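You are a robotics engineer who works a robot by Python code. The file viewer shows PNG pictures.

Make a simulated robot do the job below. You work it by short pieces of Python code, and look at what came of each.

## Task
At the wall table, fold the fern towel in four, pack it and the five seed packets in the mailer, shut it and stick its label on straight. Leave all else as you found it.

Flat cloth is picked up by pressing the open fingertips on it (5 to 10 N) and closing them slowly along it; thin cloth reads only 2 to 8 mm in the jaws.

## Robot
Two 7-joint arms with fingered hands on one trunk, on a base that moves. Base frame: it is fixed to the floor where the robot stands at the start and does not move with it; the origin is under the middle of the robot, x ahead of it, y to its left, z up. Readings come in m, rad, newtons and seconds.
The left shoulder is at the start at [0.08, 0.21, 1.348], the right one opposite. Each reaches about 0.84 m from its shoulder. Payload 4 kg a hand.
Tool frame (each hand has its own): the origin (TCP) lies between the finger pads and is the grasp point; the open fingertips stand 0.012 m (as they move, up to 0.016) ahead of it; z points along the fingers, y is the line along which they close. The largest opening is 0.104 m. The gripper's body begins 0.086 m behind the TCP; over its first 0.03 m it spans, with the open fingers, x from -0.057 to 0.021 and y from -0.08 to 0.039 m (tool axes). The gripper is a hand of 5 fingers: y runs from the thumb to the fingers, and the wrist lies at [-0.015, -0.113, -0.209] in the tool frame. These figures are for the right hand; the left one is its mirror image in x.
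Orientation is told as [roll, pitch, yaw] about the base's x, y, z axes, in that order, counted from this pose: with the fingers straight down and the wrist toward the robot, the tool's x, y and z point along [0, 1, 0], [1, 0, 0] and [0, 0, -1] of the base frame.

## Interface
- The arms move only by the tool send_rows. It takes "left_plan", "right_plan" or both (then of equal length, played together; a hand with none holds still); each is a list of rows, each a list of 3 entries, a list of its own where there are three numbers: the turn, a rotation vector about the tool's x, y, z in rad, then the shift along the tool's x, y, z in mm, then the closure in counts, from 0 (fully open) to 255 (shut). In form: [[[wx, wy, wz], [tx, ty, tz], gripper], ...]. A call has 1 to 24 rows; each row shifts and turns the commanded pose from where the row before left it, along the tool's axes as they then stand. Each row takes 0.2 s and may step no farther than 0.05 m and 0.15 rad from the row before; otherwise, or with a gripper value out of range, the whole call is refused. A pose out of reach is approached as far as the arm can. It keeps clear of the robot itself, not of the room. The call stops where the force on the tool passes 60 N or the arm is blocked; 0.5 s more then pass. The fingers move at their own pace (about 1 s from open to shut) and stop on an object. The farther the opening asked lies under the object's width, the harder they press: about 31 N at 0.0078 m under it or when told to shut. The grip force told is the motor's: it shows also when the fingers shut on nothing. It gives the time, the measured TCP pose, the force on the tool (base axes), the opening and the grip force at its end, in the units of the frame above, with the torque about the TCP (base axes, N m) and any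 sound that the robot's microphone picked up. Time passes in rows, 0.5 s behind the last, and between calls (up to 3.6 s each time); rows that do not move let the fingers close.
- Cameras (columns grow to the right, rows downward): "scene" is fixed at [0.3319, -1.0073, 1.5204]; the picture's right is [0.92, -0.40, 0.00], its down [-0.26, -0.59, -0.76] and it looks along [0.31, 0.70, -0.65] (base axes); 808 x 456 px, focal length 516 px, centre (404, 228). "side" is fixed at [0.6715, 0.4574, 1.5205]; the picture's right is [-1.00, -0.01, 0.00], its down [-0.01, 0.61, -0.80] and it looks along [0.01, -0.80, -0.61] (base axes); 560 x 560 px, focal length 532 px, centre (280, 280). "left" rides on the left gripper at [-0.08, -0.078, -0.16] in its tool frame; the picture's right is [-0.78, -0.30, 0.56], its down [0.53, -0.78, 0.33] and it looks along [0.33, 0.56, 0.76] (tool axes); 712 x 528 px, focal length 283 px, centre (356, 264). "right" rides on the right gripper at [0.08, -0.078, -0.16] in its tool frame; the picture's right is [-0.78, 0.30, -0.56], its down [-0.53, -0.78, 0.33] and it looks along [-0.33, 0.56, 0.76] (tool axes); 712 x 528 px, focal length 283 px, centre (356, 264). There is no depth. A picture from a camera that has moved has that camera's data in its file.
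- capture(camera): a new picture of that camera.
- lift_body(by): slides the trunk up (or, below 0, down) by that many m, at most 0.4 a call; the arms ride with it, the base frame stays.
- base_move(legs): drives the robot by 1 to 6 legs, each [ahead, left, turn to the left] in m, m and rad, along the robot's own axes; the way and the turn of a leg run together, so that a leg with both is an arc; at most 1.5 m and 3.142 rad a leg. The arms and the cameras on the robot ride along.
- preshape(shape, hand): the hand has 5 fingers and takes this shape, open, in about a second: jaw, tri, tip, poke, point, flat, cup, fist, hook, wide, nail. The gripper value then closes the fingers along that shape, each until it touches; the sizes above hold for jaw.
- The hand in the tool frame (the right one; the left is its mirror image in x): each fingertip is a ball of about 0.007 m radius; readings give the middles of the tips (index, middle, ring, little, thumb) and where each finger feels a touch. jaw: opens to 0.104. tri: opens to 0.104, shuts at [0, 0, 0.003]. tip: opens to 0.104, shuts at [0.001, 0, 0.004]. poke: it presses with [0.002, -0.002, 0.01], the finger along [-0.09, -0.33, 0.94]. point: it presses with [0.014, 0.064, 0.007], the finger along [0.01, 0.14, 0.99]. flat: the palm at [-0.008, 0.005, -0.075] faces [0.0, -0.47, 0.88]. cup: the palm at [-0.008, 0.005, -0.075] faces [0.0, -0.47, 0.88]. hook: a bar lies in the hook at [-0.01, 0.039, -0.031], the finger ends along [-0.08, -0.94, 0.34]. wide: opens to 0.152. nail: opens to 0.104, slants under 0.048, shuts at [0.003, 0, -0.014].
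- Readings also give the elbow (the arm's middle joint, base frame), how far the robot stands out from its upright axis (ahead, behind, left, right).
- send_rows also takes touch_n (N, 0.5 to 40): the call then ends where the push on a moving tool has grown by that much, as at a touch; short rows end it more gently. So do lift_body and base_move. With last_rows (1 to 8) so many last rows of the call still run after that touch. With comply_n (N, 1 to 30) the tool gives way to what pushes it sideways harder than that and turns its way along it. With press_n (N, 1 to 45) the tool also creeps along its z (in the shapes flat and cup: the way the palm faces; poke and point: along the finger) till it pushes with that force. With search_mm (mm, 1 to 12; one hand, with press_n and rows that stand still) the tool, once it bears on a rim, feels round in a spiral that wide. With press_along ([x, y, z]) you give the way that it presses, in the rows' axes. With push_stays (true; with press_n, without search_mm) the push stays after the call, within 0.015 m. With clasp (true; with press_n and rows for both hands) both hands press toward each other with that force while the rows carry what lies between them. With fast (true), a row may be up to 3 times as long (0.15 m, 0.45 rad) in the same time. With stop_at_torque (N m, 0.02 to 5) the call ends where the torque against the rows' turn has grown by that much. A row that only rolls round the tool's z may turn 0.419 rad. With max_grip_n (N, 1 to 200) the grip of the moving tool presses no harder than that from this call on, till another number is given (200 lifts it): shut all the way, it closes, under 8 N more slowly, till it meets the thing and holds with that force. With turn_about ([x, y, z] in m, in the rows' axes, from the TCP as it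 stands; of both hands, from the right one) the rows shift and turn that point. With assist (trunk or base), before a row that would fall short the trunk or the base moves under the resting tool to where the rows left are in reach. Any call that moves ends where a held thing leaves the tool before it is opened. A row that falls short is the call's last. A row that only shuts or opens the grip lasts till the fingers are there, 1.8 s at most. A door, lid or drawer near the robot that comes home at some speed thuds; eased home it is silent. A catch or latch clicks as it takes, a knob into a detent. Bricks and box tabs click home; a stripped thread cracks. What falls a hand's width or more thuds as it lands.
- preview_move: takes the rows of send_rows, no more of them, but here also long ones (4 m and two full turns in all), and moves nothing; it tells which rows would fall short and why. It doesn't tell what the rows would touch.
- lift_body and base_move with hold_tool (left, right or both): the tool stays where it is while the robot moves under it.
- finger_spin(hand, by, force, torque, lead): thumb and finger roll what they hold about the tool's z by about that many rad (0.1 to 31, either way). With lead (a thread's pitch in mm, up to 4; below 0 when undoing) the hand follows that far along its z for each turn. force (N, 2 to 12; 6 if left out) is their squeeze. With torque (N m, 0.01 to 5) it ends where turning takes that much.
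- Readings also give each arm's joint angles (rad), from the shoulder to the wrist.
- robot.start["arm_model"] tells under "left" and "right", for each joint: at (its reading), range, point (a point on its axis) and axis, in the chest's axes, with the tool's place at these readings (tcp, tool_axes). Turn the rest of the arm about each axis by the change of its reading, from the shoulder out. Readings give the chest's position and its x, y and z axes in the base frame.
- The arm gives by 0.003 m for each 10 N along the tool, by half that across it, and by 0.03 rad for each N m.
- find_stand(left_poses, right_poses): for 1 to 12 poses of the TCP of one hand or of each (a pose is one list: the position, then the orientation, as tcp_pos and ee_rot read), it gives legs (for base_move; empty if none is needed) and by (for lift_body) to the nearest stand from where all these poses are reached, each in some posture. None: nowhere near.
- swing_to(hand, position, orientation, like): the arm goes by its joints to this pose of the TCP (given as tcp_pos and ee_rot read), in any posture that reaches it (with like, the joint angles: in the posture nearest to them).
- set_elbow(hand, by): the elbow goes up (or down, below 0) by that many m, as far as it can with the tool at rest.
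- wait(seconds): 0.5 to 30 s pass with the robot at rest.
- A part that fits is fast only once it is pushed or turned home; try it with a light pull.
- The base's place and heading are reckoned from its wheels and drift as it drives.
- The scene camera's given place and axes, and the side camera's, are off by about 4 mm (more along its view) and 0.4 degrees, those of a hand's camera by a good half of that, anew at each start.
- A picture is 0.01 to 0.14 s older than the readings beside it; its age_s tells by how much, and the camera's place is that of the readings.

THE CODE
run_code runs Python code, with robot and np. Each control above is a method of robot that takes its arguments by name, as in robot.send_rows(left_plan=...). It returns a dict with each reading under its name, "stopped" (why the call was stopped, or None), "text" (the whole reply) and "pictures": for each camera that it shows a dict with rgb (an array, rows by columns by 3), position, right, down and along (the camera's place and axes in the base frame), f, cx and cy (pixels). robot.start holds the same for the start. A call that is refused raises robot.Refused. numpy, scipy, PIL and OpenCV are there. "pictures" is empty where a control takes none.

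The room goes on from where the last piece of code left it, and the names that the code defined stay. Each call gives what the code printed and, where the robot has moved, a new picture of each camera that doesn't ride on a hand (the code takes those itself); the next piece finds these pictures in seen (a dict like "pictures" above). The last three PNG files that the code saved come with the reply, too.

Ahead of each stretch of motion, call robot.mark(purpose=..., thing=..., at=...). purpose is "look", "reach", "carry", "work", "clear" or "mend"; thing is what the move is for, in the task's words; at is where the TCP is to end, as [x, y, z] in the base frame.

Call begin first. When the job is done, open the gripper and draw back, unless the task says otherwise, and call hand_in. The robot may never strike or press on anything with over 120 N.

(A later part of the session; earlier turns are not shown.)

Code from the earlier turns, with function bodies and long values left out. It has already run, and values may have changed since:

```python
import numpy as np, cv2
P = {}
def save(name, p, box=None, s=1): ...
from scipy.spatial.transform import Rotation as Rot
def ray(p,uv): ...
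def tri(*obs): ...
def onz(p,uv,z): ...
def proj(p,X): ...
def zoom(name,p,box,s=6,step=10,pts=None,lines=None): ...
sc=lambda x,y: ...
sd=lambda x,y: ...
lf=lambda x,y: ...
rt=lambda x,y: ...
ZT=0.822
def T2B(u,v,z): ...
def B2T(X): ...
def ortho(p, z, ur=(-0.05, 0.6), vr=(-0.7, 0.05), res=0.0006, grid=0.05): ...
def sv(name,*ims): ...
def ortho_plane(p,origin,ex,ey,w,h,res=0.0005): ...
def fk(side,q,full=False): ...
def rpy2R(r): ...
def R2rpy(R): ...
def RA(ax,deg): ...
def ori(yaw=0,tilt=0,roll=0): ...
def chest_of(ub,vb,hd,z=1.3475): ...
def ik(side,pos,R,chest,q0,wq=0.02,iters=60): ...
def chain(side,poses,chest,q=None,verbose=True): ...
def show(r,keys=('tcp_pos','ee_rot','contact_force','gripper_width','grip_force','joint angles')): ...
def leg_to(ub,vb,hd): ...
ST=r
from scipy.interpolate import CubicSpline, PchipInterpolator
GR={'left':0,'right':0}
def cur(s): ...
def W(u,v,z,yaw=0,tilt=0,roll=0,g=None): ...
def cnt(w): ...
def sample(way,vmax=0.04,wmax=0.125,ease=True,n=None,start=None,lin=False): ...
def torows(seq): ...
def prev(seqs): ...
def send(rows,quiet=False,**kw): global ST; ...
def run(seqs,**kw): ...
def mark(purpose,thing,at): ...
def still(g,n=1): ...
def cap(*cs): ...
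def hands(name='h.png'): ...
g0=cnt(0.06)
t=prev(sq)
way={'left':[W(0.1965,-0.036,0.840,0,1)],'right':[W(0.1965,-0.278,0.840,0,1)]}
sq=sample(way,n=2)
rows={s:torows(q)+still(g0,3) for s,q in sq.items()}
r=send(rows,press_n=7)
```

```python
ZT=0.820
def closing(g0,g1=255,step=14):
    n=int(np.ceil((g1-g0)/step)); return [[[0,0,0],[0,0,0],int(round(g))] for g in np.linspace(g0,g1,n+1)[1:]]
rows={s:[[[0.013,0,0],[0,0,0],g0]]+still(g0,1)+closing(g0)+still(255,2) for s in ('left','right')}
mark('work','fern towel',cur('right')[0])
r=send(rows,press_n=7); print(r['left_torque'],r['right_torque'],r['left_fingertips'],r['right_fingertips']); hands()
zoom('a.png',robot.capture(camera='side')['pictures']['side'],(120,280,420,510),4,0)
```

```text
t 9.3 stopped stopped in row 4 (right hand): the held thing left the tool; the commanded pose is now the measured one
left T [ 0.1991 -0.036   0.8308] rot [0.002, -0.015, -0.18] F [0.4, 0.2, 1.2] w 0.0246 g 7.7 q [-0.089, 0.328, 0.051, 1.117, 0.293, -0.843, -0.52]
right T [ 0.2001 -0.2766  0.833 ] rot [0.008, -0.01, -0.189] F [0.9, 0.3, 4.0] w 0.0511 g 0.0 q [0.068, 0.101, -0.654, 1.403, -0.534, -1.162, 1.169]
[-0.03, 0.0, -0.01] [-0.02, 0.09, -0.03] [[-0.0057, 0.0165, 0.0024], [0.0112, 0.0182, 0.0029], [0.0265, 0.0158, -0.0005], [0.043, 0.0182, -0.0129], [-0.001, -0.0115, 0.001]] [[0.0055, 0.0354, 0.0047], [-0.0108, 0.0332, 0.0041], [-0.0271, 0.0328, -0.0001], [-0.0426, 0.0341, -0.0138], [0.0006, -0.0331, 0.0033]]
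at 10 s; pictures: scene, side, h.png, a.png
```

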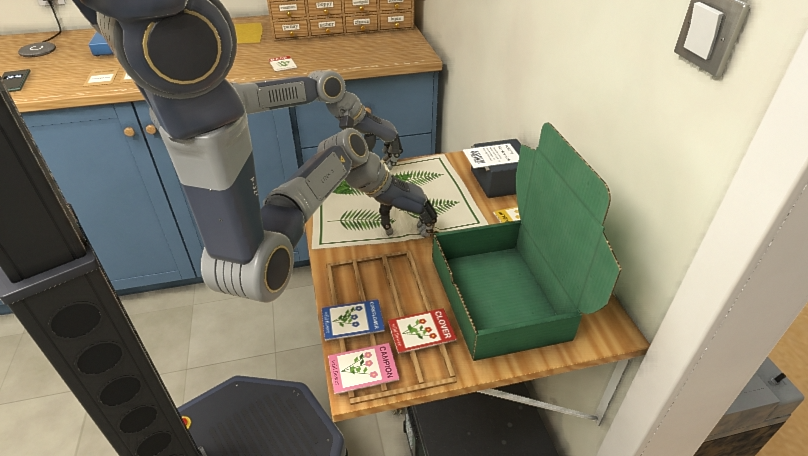

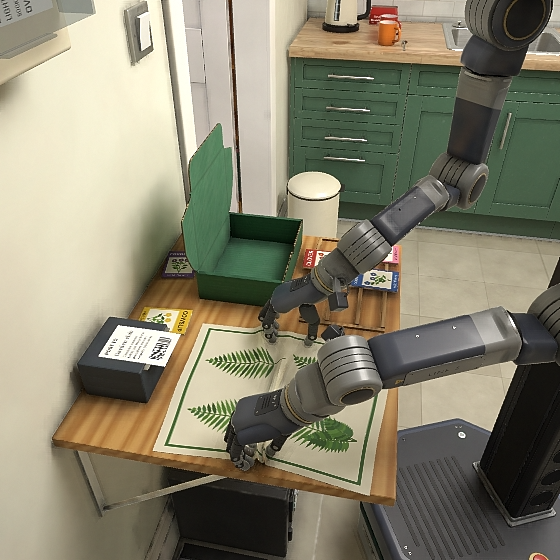

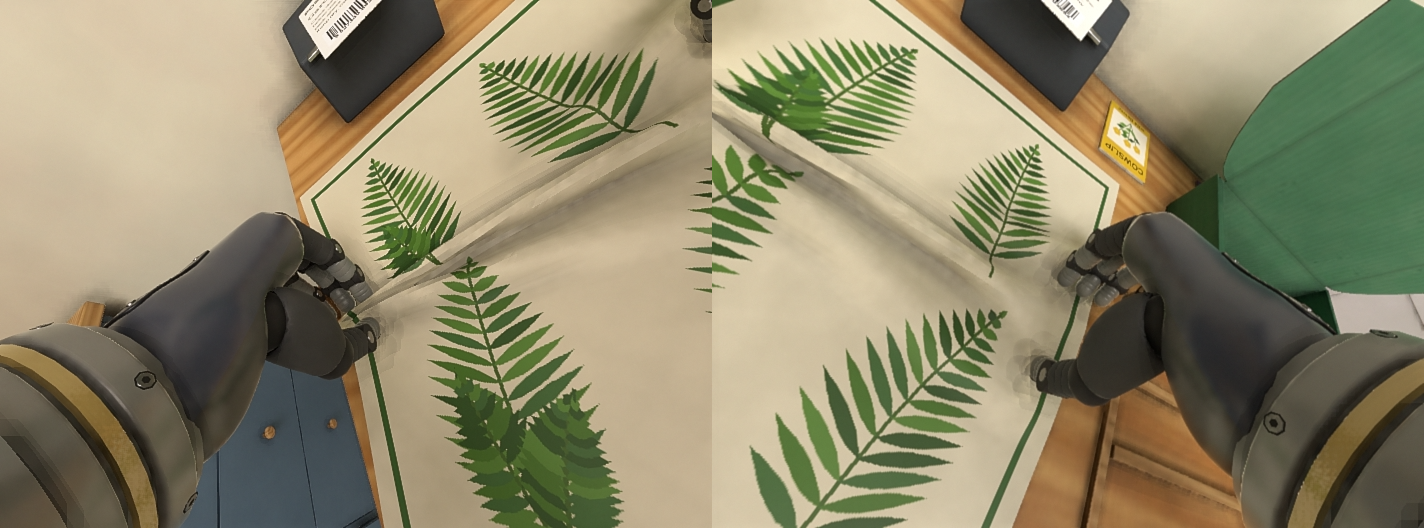

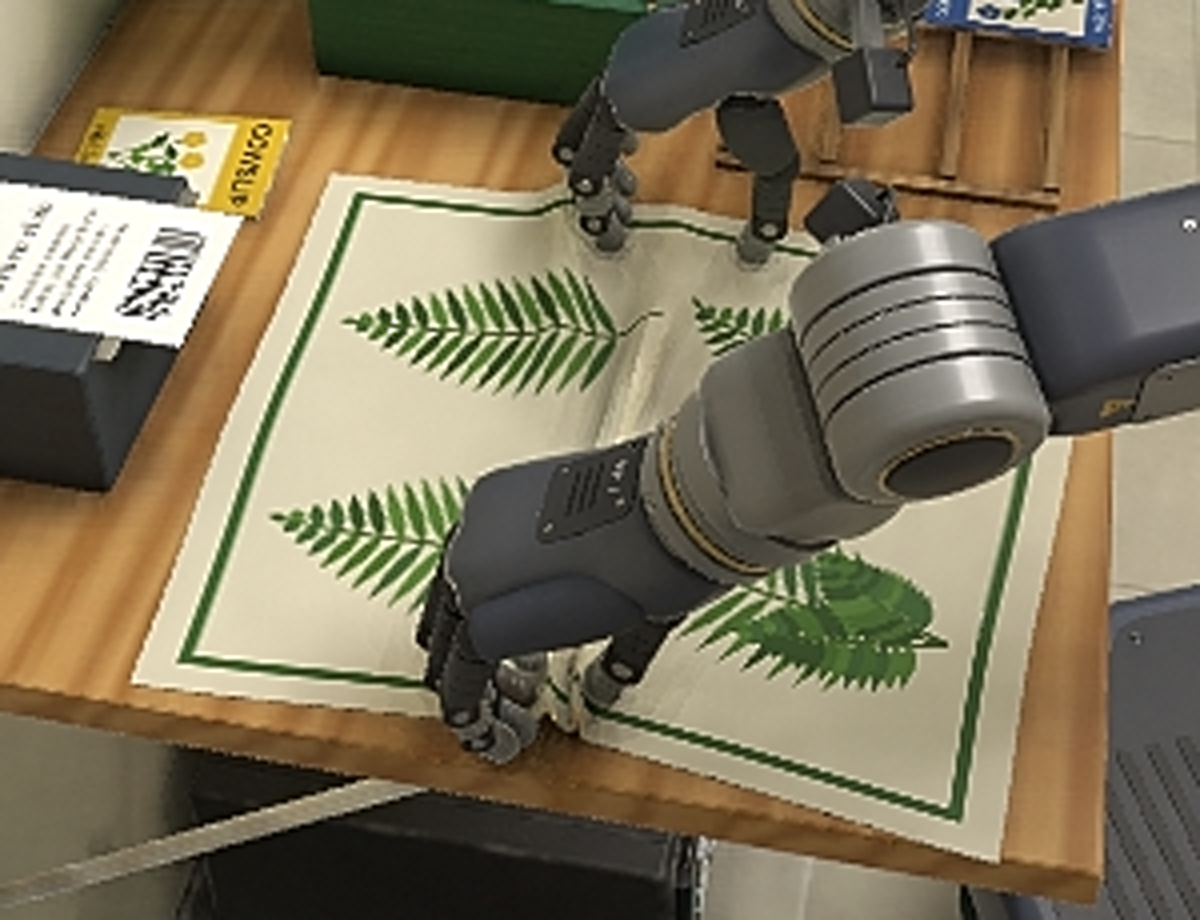

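```python
rows={'left':still(205,3)+still(255,3),'right':still(130,3)+still(255,3)}
r=send(rows,press_n=7); print(r['left_torque'],r['right_torque'],r['left_fingertips'],r['right_fingertips']); hands()
cap('side');zoom('a.png',P['side'],(120,280,420,510),4,0)
```

```text
t 12.0 stopped None
left T [ 0.2001 -0.0348  0.8335] rot [0.004, -0.016, -0.18] F [0.5, -0.2, 6.6] w 0.0002 g 16.4 q [-0.089, 0.335, 0.051, 1.114, 0.293, -0.845, -0.518]
right T [ 0.1974 -0.276   0.8313] rot [0.008, -0.007, -0.186] F [-1.0, 1.0, 6.8] w 0.0289 g 0.0 q [0.066, 0.105, -0.653, 1.398, -0.527, -1.162, 1.169]
[0.02, 0.02, -0.04] [0.04, 0.15, -0.02] [[-0.006, 0.0053, 0.0058], [0.0132, 0.0026, 0.0054], [0.0268, 0.0033, 0.0005], [0.0429, 0.0057, -0.012], [-0.0001, -0.01, 0.0037]] [[0.0064, 0.0171, 0.0041], [-0.011, 0.0188, 0.0042], [-0.0271, 0.0177, -0.0005], [-0.0425, 0.0178, -0.0123], [-0.0003, -0.028, 0.003]]
at 14 s; pictures: scene, side, h.png, a.png
```

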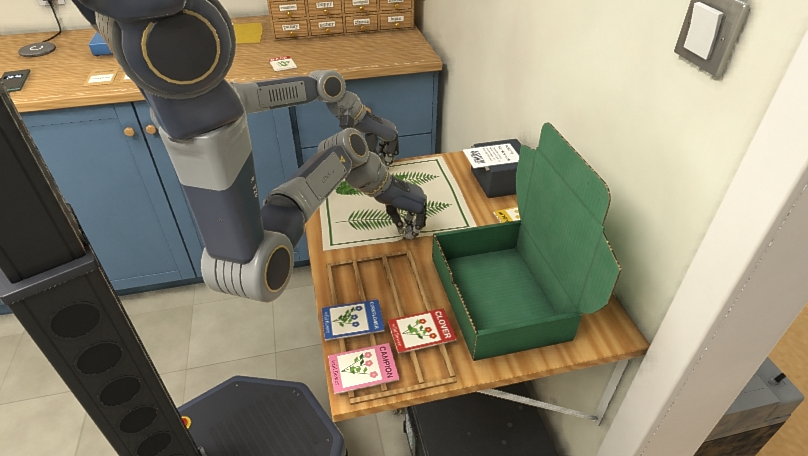

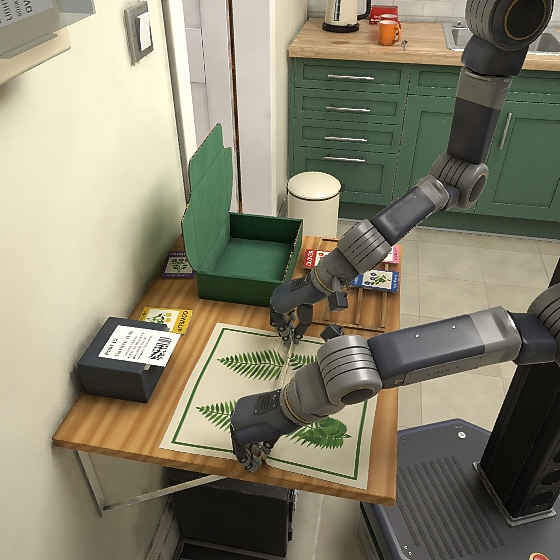

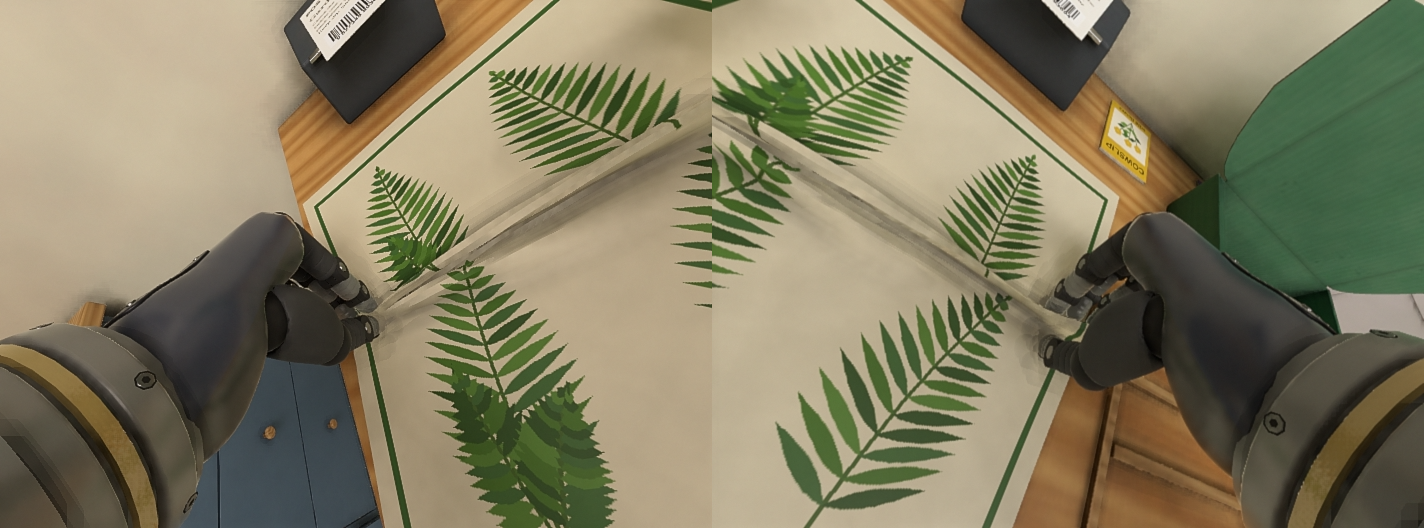

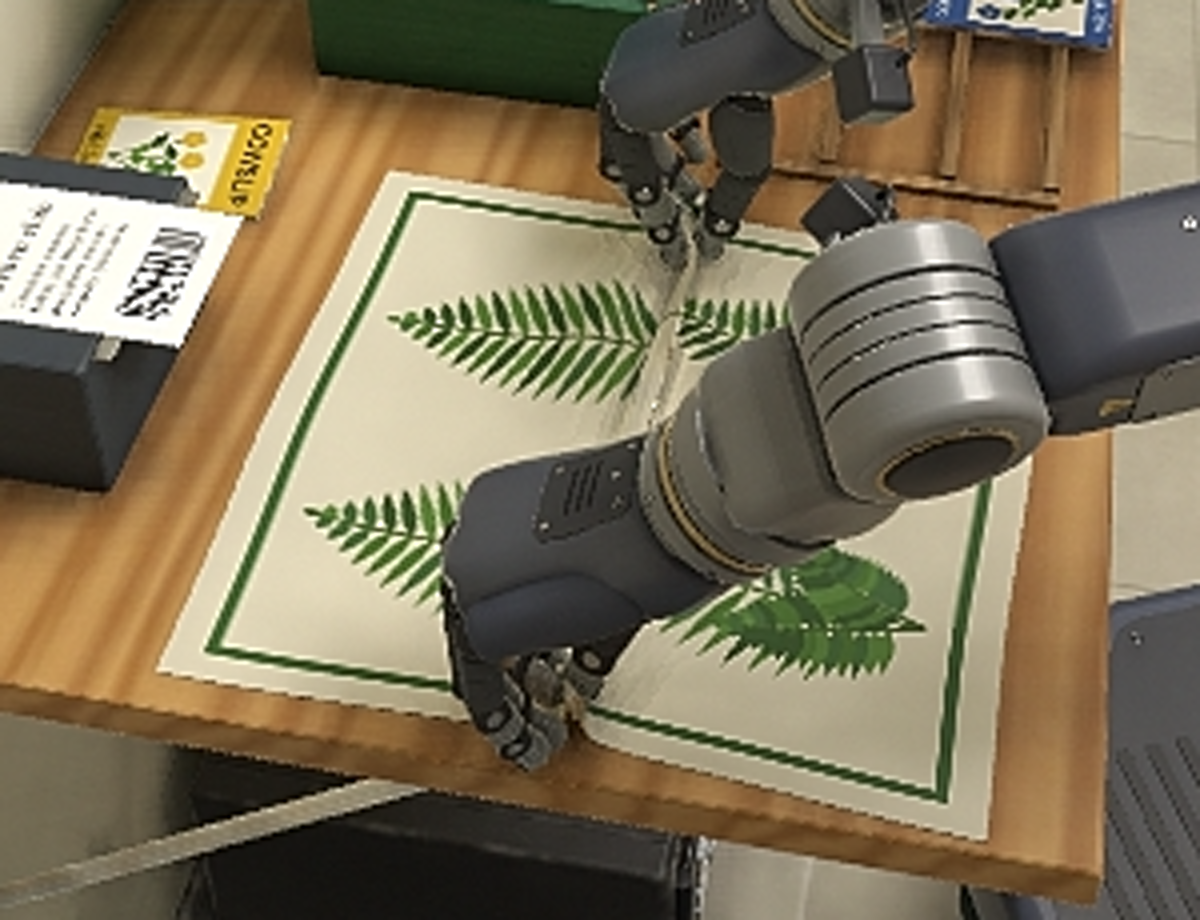

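```python
r=robot.wait(seconds=0.5); ST={**ST,**r}; show(r); print(r['text'])
cap('left','right','side','scene')
sv('a.png',zoom(None,P['left'],(280,220,460,400),4,0),zoom(None,P['right'],(252,220,432,400),4,0))
sv('b.png',ortho(P['side'],ZT+0.001,(-0.03,0.45),(-0.36,0.03)),ortho(P['scene'],ZT+0.001,(-0.03,0.45),(-0.36,0.03)))
```

```text
t 15.1 stopped None
left T [ 0.2002 -0.0345  0.8334] rot [0.002, -0.017, -0.178] F [0.0, 0.4, 6.1] w 0.0002 g 31.3 q [-0.089, 0.333, 0.051, 1.115, 0.293, -0.845, -0.52]
right T [ 0.1978 -0.2755  0.831 ] rot [0.01, -0.009, -0.186] F [0.5, 1.0, 4.4] w 0.0 g 30.5 q [0.066, 0.105, -0.654, 1.396, -0.532, -1.159, 1.173]
t: 15.1
left_tcp_pos: [0.7062, -0.0235, 0.8334]
left_ee_rot: [0.002, -0.017, -0.178]
left_contact_force: [0.0, 0.4, 6.1]
left_mean force: [0.55, 0.05, 6.9]
left_torque: [-0.01, -0.03, -0.01]
left_gripper_width: 0.0002
left_grip_force: 31.3
left_shape: jaw
left_fingertips: [[-0.006, 0.0053, 0.0058], [0.0071, 0.0033, 0.0033], [0.0261, -0.0015, -0.0005], [0.0429, 0.0012, -0.012], [-0.0008, -0.0066, 0.0033]]
left_joint angles: [-0.089, 0.333, 0.051, 1.115, 0.293, -0.845, -0.52]
left_elbow: [0.2946, -0.0509, 1.0572]
right_tcp_pos: [0.6603, -0.2601, 0.831]
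right_ee_rot: [0.01, -0.009, -0.186]
right_contact_force: [0.5, 1.0, 4.4]
right_mean force: [0.12, 0.92, 5.17]
right_torque: [0.03, 0.02, -0.02]
right_gripper_width: 0.0
right_grip_force: 30.5
right_shape: jaw
right_fingertips: [[0.0069, 0.0022, 0.0037], [-0.0107, 0.0011, 0.0025], [-0.0267, -0.0001, 0.0005], [-0.0432, 0.0023, -0.012], [-0.0002, -0.0068, 0.0028]]
right_joint angles: [0.066, 0.105, -0.654, 1.396, -0.532, -1.159, 1.173]
right_elbow: [0.3429, -0.4791, 1.0488]
trunk travel left (down, up): [-0.723, 0.117]
robot x, y, heading: [0.1945, -0.2874, 0.248]
stands out: [0.609, 0.27, 0.28, 0.288]
chest position: [0.1952, -0.2851, 1.3476]
chest axes: [[0.9693, 0.2459, -0.001], [-0.2459, 0.9693, -0.0002], [0.0009, 0.0004, 1.0]]
at 15 s; pictures: scene, side, a.png, b.png
```

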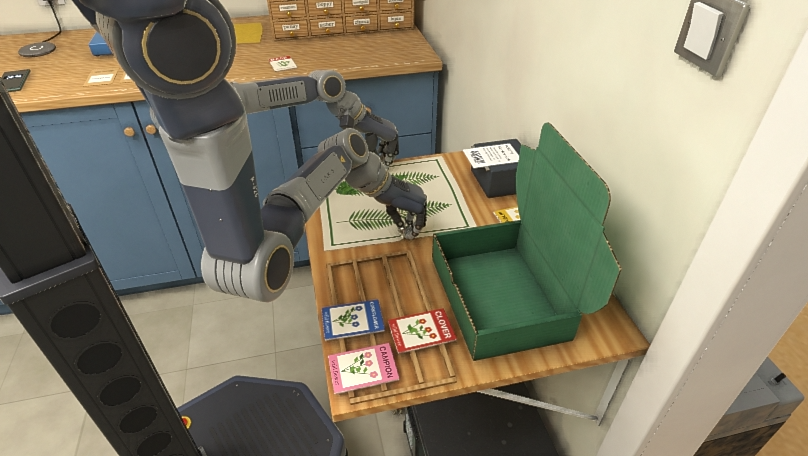

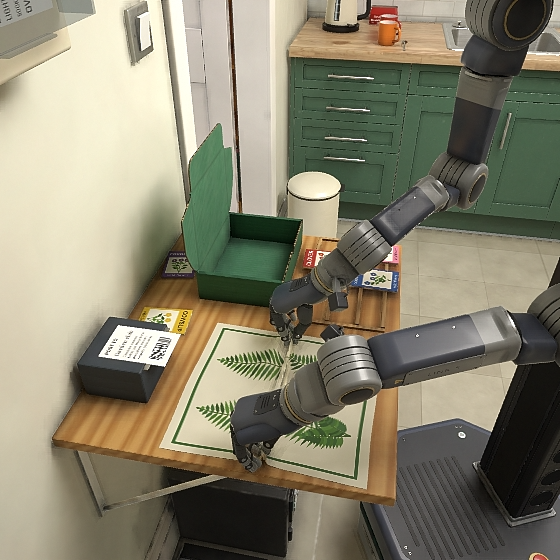

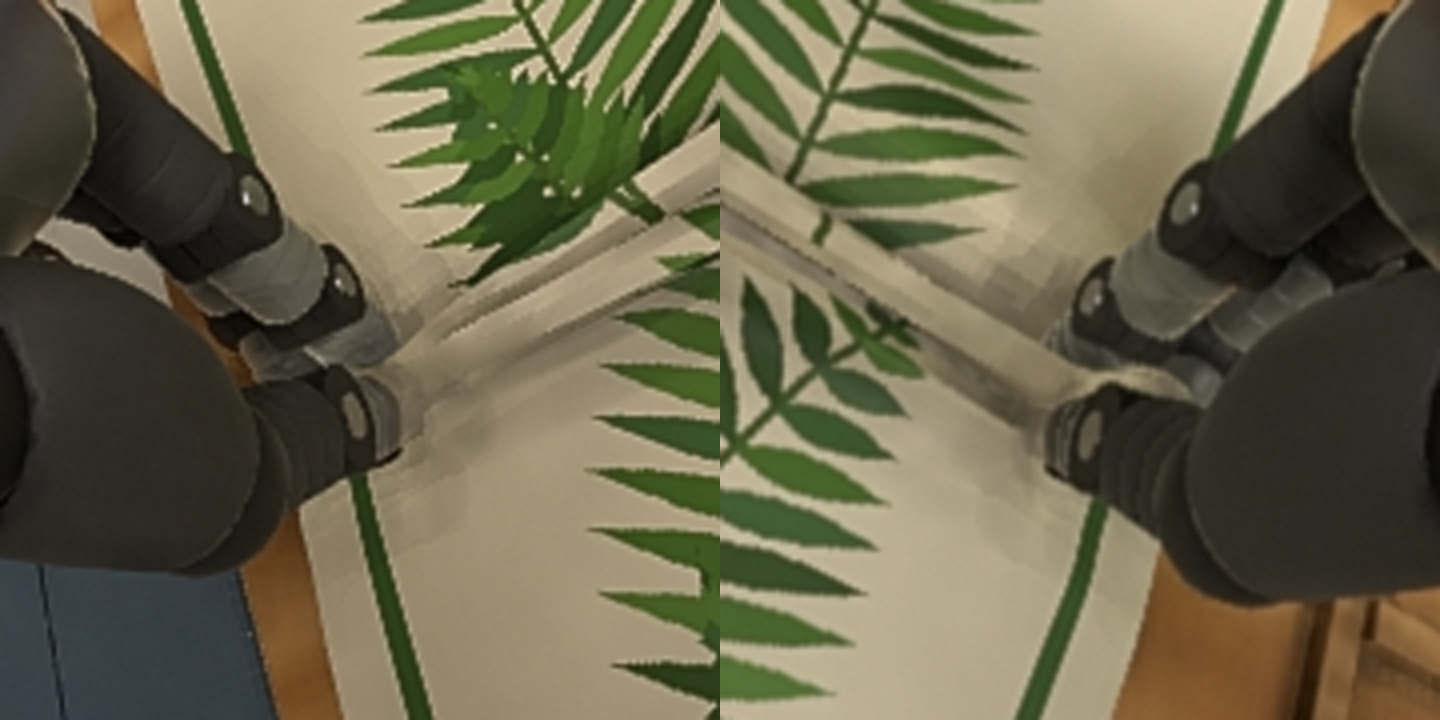

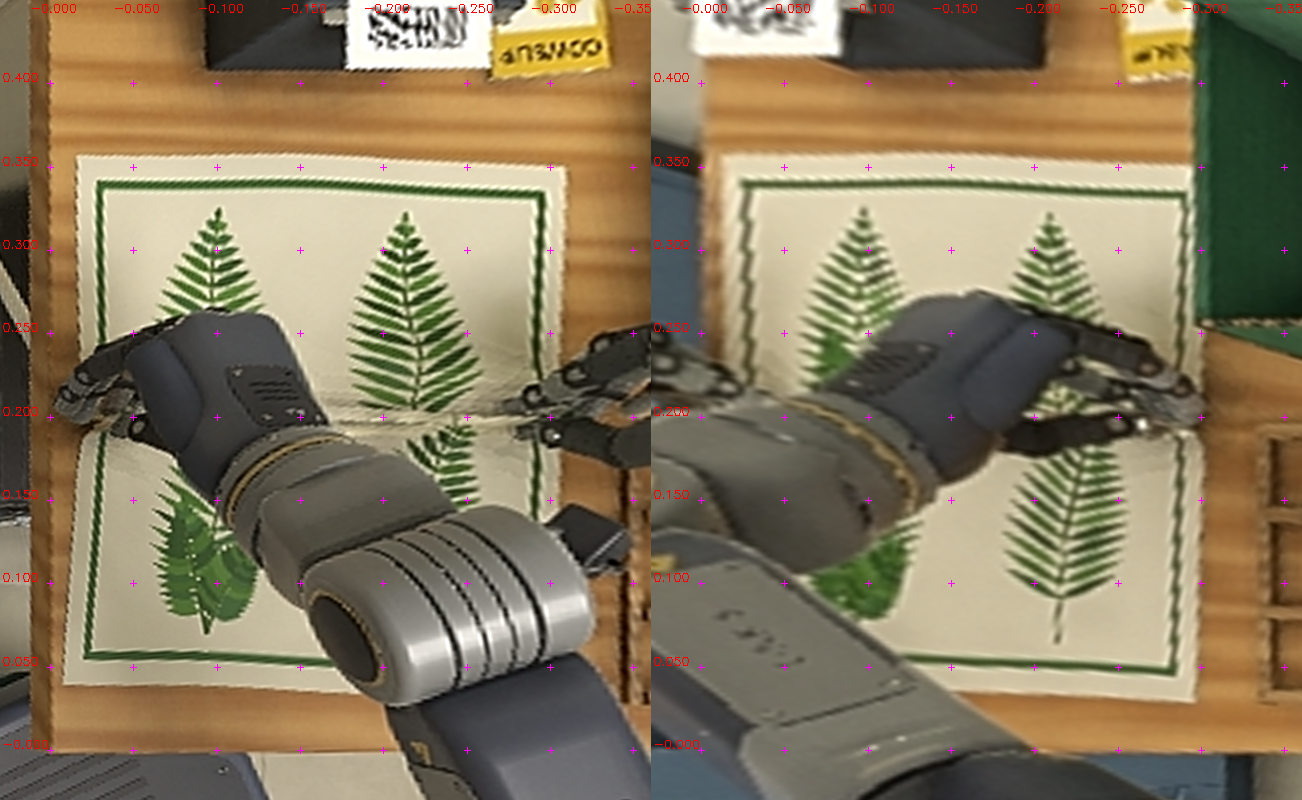

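```python
way={'left':[W(0.195,-0.036,0.91,0,0)],'right':[W(0.195,-0.275,0.91,0,0)]}
sq=sample(way,vmax=0.02)
mark('work','fern towel',sq['right'][-1][0])
r=run(sq); hands()
cap('side');zoom('a.png',P['side'],(120,260,420,510),4,0)
```

```text
t 17.2 stopped None
left T [ 0.1929 -0.036   0.9062] rot [0.003, 0.0, -0.179] F [0.5, -0.1, 1.5] w 0.0002 g 31.3 q [-0.087, 0.332, 0.045, 1.37, 0.241, -1.101, -0.435]
right T [ 0.1956 -0.2756  0.908 ] rot [-0.001, -0.003, -0.19] F [0.0, 0.9, 0.5] w 0.0 g 31.0 q [0.047, 0.136, -0.644, 1.628, -0.478, -1.4, 1.045]
at 17 s; pictures: scene, side, h.png, a.png
```

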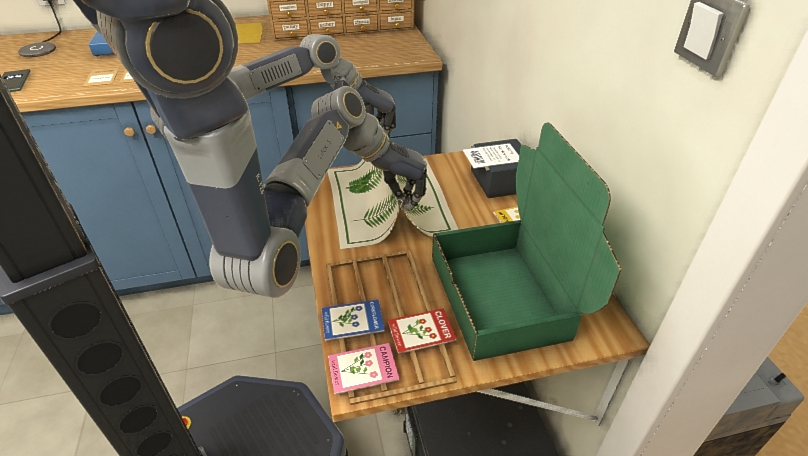

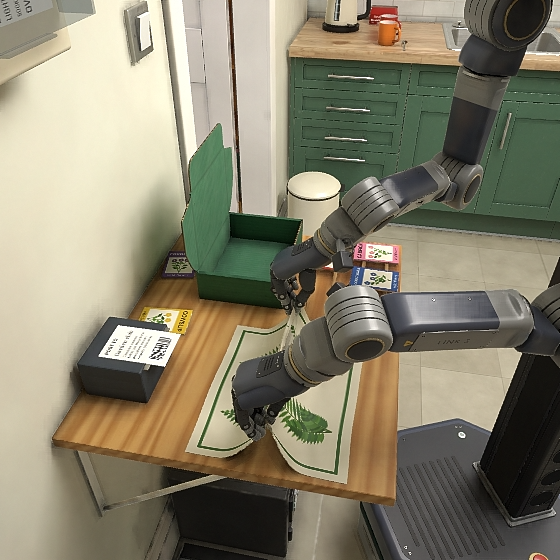

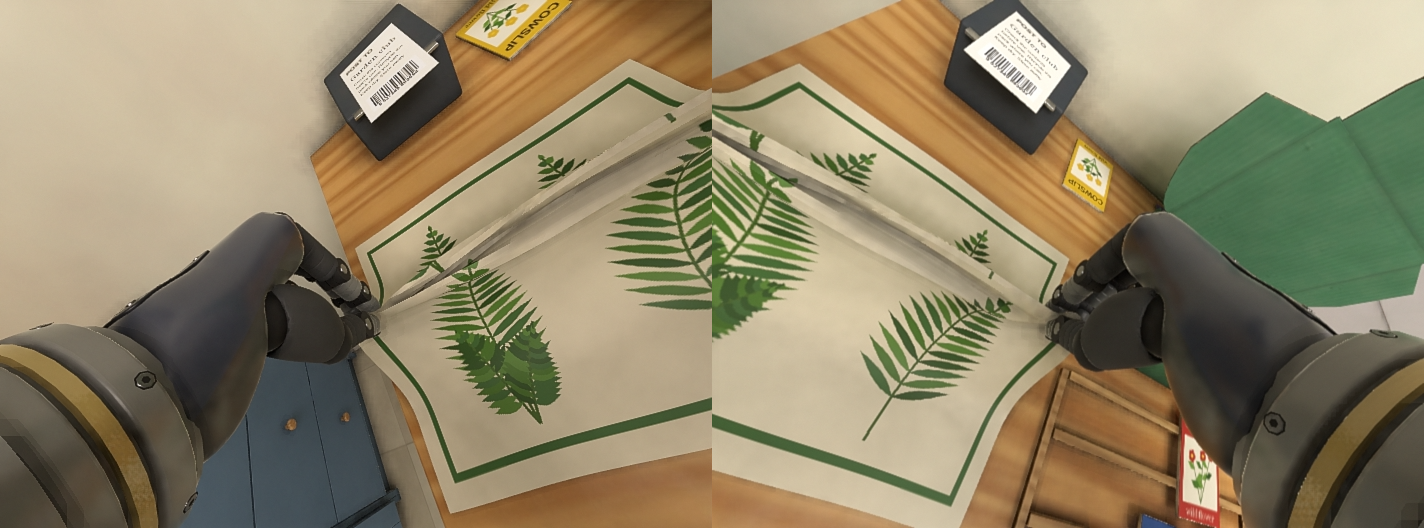

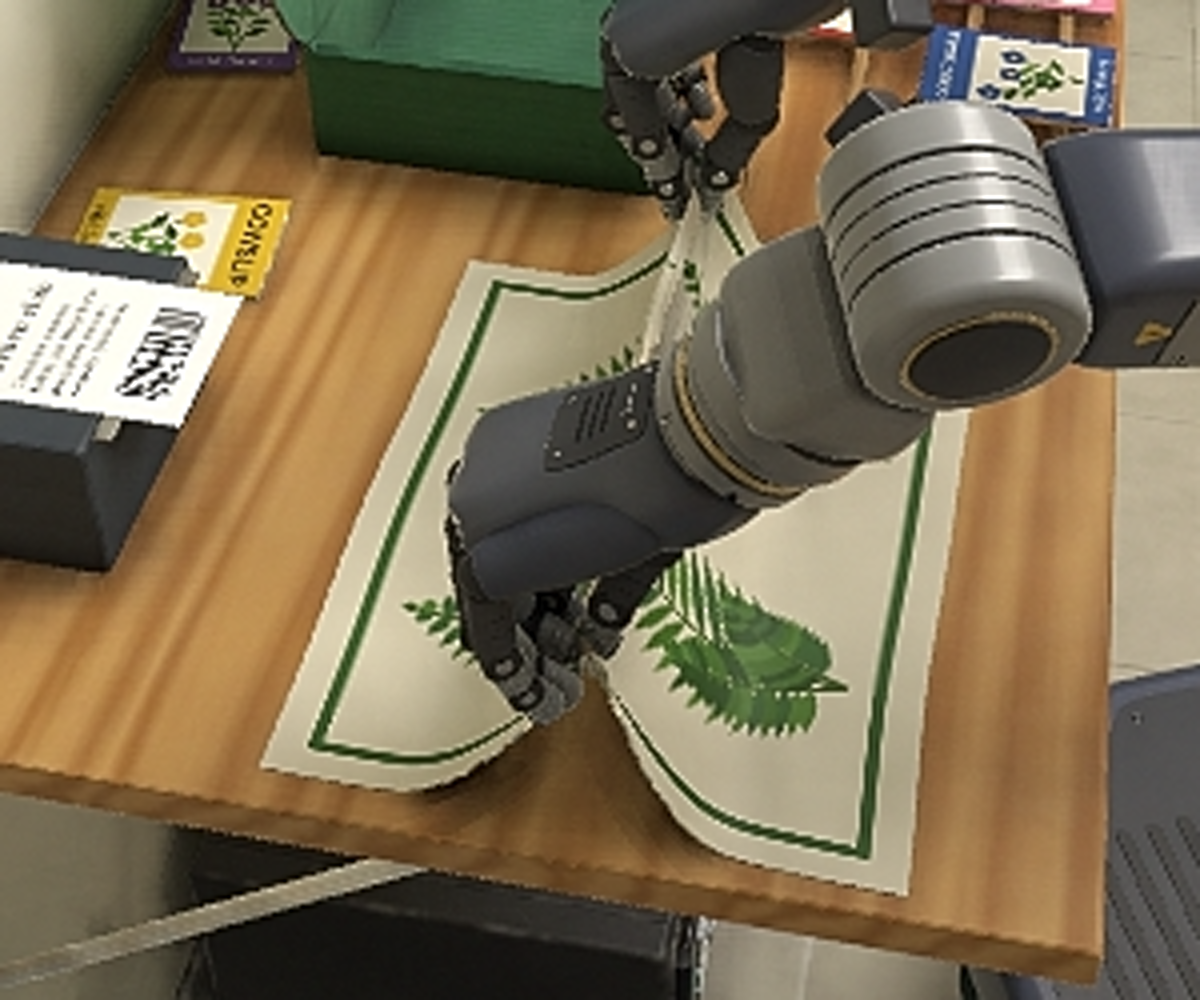

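```python
way={'left':[W(0.16,-0.036,0.985,0,5),W(0.06,-0.036,1.02,0,8)],'right':[W(0.16,-0.275,0.985,0,5),W(0.06,-0.275,1.02,0,8)]}
sq=sample(way,vmax=0.022); t=prev(sq)
if t.startswith('every row'):
    mark('work','fern towel',sq['right'][-1][0])
    r=run(sq); hands()
    cap('side');zoom('a.png',P['side'],(200,210,480,510),4,0)
```

```text
preview 12 rows: every row is in reach
t 20.1 stopped None
left T [ 0.06   -0.0367  1.0211] rot [-0.002, -0.133, -0.184] F [1.1, -0.3, -0.4] w 0.0002 g 31.3 q [0.051, 0.012, 0.148, 2.077, 0.431, -1.429, -0.545]
right T [ 0.0602 -0.2757  1.0219] rot [0.001, -0.133, -0.172] F [0.8, 0.3, -0.5] w 0.0 g 30.9 q [-0.265, 0.096, -0.862, 2.026, -0.77, -1.937, 1.203]
at 22 s; pictures: scene, side, h.png, a.png
```

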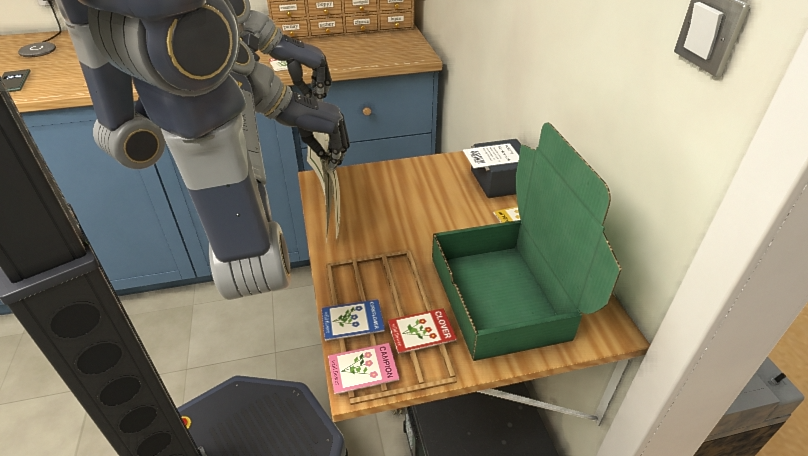

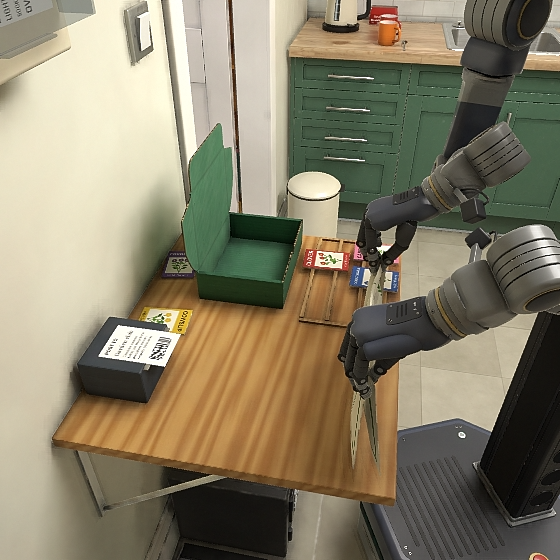

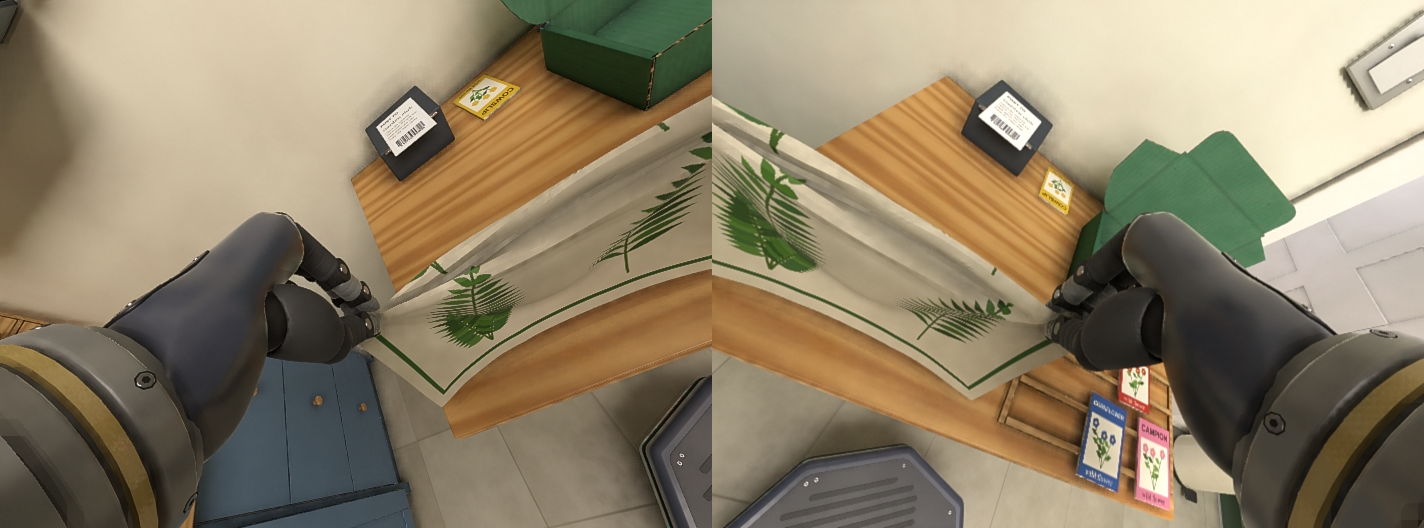

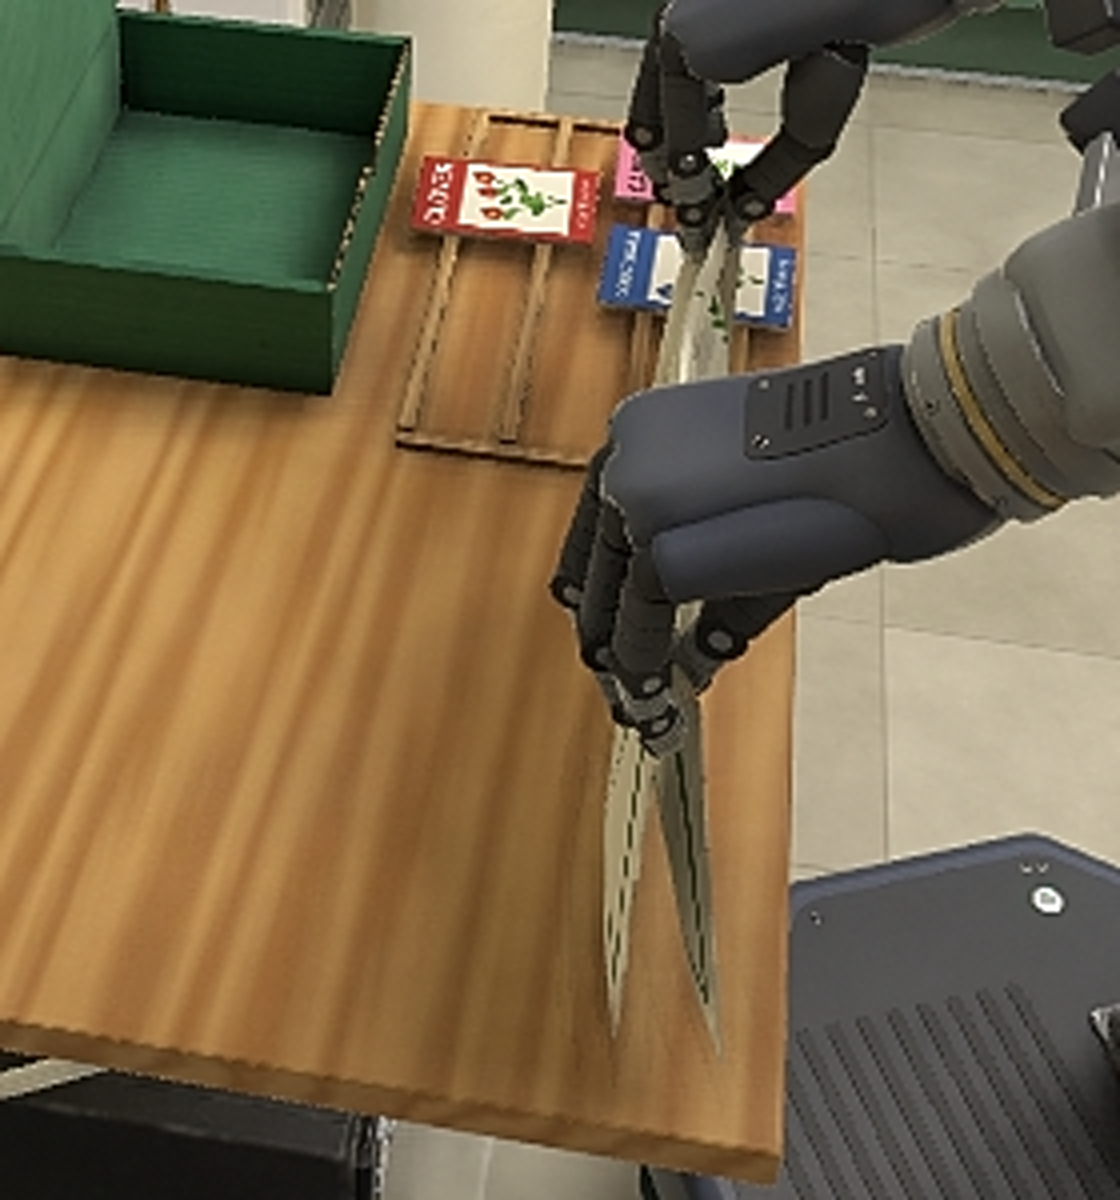

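```python
pts=[(0.04,1.003,6),(0.055,0.986,3),(0.095,0.969,0),(0.145,0.935,-7),(0.19,0.885,-14),(0.218,0.845,-20)]
way={'left':[W(u,-0.036,z,0,t) for u,z,t in pts],'right':[W(u,-0.276,z,0,t) for u,z,t in pts]}
sq=sample(way,vmax=0.018); t=prev(sq)
if t.startswith('every row'):
    mark('work','fern towel',sq['right'][-1][0])
    r=run(sq); hands()
    cap('side','scene');zoom('a.png',P['side'],(160,260,440,510),4,0)
    zoom('b.png',P['scene'],(280,130,480,280),6,0)
```

```text
preview 19 rows: every row is in reach
t 25.9 stopped None
left T [ 0.2181 -0.0369  0.8452] rot [-0.004, 0.344, -0.185] F [0.2, -0.9, -0.4] w 0.0002 g 31.0 q [-0.127, 0.672, -0.007, 0.771, 0.105, -1.154, -0.326]
right T [ 0.217  -0.2772  0.8435] rot [-0.001, 0.341, -0.18] F [-0.5, 0.7, 0.2] w 0.0 g 31.3 q [0.086, 0.335, -0.539, 1.288, -0.063, -1.379, 0.881]
at 26 s; pictures: scene, side, h.png, a.png, b.png
```

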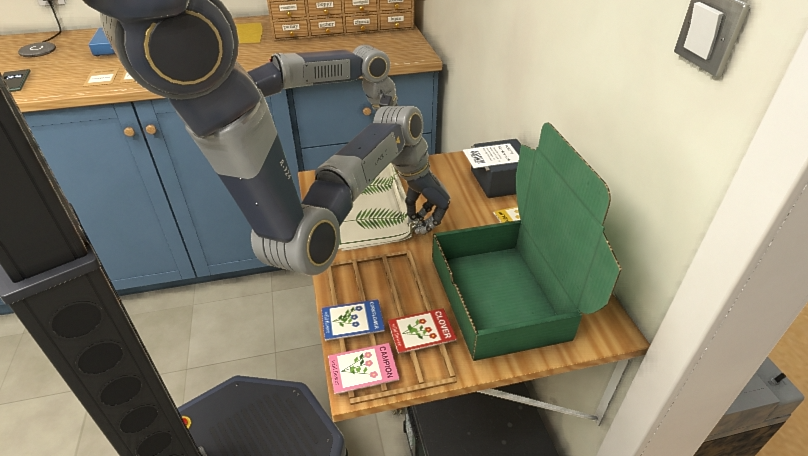

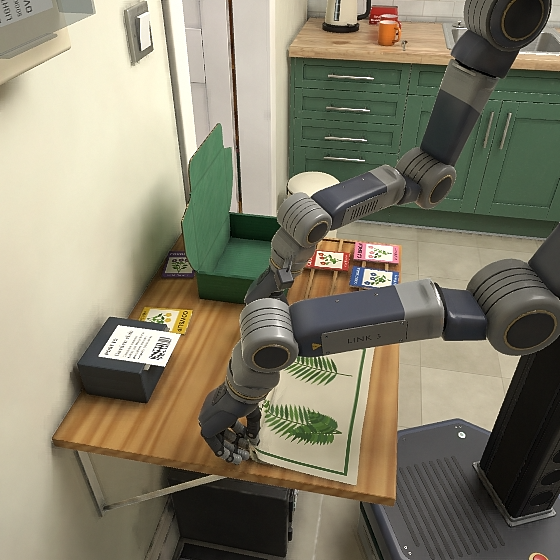

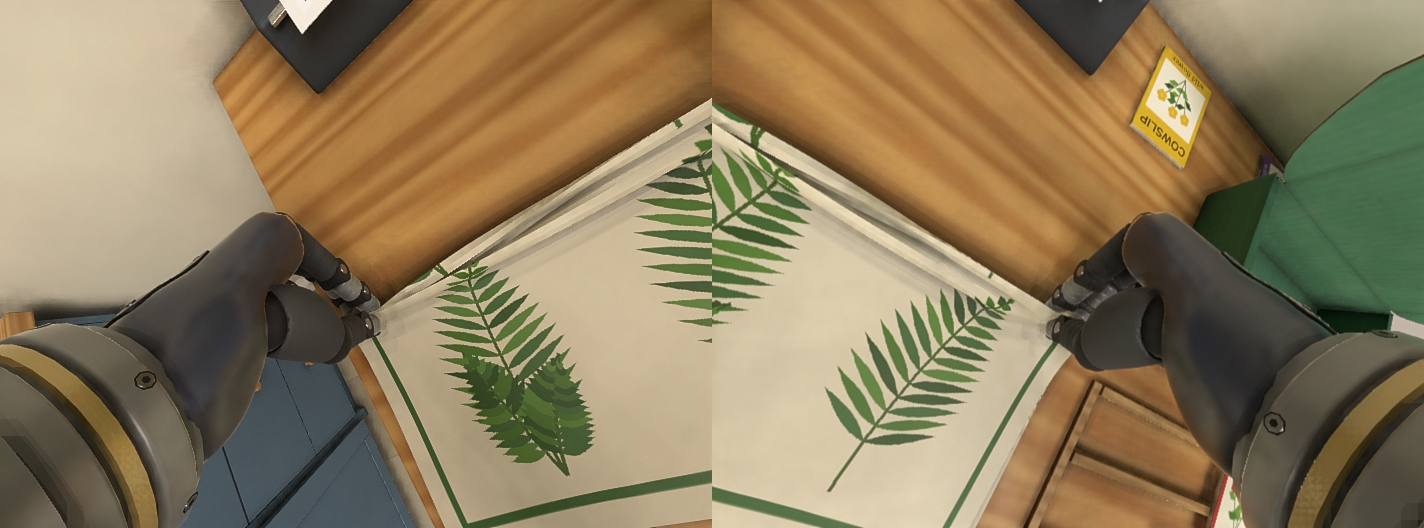

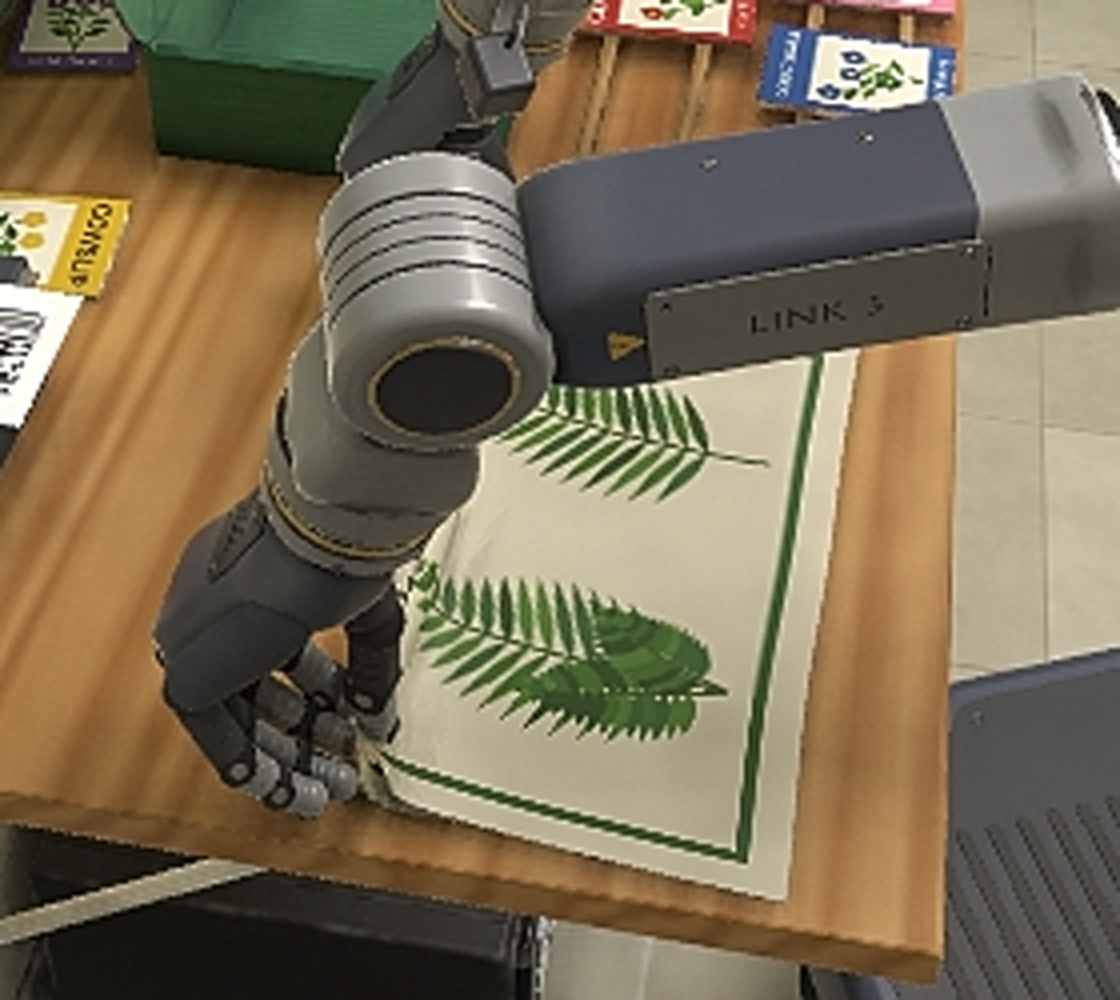

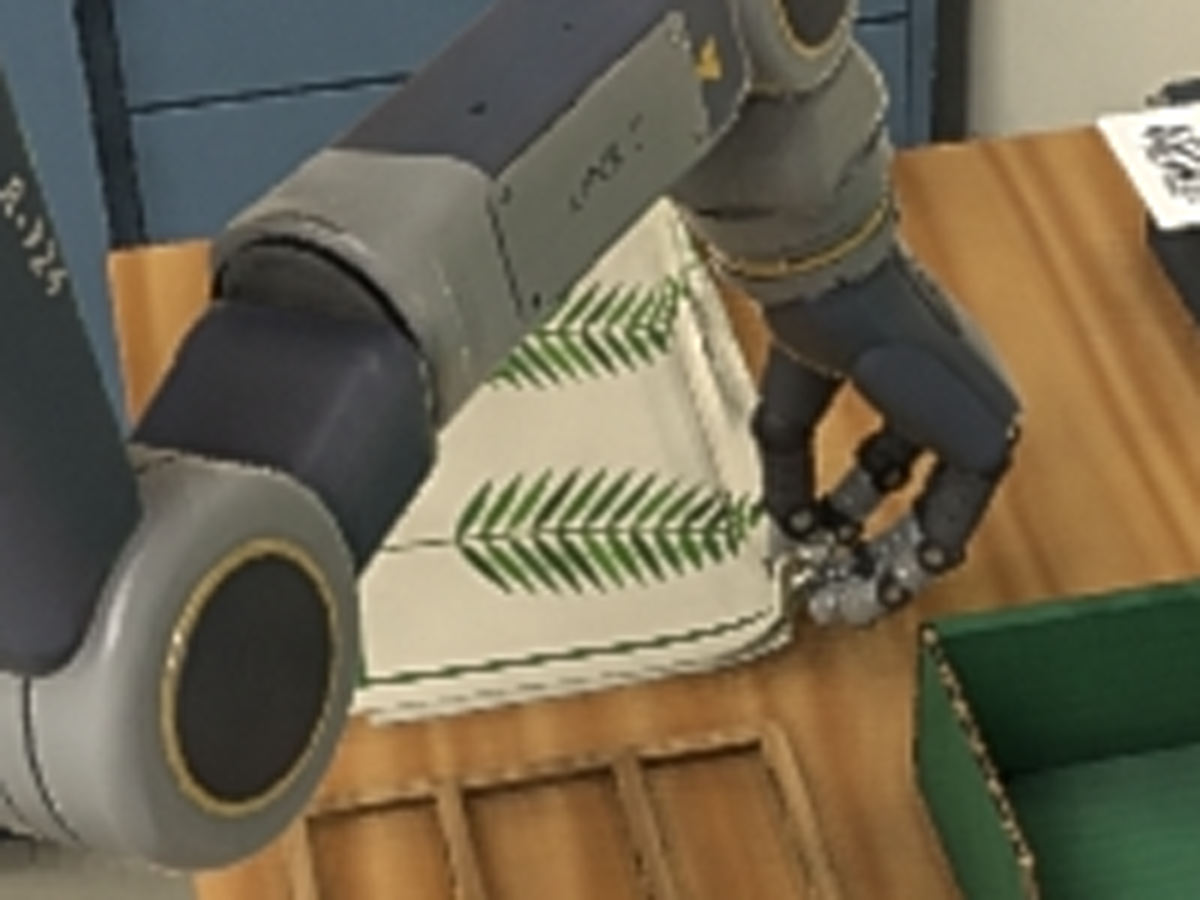

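```python
g1=cnt(0.03)
mark('clear','fern towel',T2B(0.26,-0.28,0.93))
way={'left':[W(0.222,-0.036,0.846,0,-20,g=g1),W(0.25,-0.036,0.852,0,-18),W(0.245,-0.04,0.89,8,-10,g=g0),W(0.17,-0.06,0.94,30,0)],
     'right':[W(0.222,-0.276,0.846,0,-20,g=g1),W(0.25,-0.276,0.852,0,-18),W(0.258,-0.276,0.89,10,-10,g=g0),W(0.26,-0.27,0.94,45,0)]}
sq=sample(way,vmax=0.03); t=prev(sq)
if t.startswith('every row'):
    rows={s:still(g1,2)+[[a,b,min(c,g1)] for a,b,c in torows(q)] for s,q in sq.items()}
    r=send(rows); hands()
    cap('side','scene');zoom('a.png',P['side'],(160,260,440,510),4,0)
    sv('b.png',ortho(P['side'],ZT+0.003,(-0.03,0.33),(-0.36,0.03)),ortho(P['left'],ZT+0.003,(-0.03,0.33),(-0.36,0.03)),ortho(P['right'],ZT+0.003,(-0.03,0.33),(-0.36,0.03)))
```

```text
preview 12 rows: every row is in reach
t 30.0 stopped None
left T [ 0.1704 -0.0579  0.9403] rot [0.002, 0.0, 0.339] F [0.2, 0.4, 0.2] w 0.0579 g 0.1 q [-0.272, 0.246, 0.014, 1.592, -0.227, -1.229, 0.358]
right T [ 0.2622 -0.2698  0.9408] rot [-0.001, 0.007, 0.601] F [0.0, -0.3, 0.6] w 0.0589 g 0.1 q [0.325, 0.291, -0.571, 1.588, 0.213, -1.192, -0.086]
at 30 s; pictures: scene, side, h.png, a.png, b.png
```

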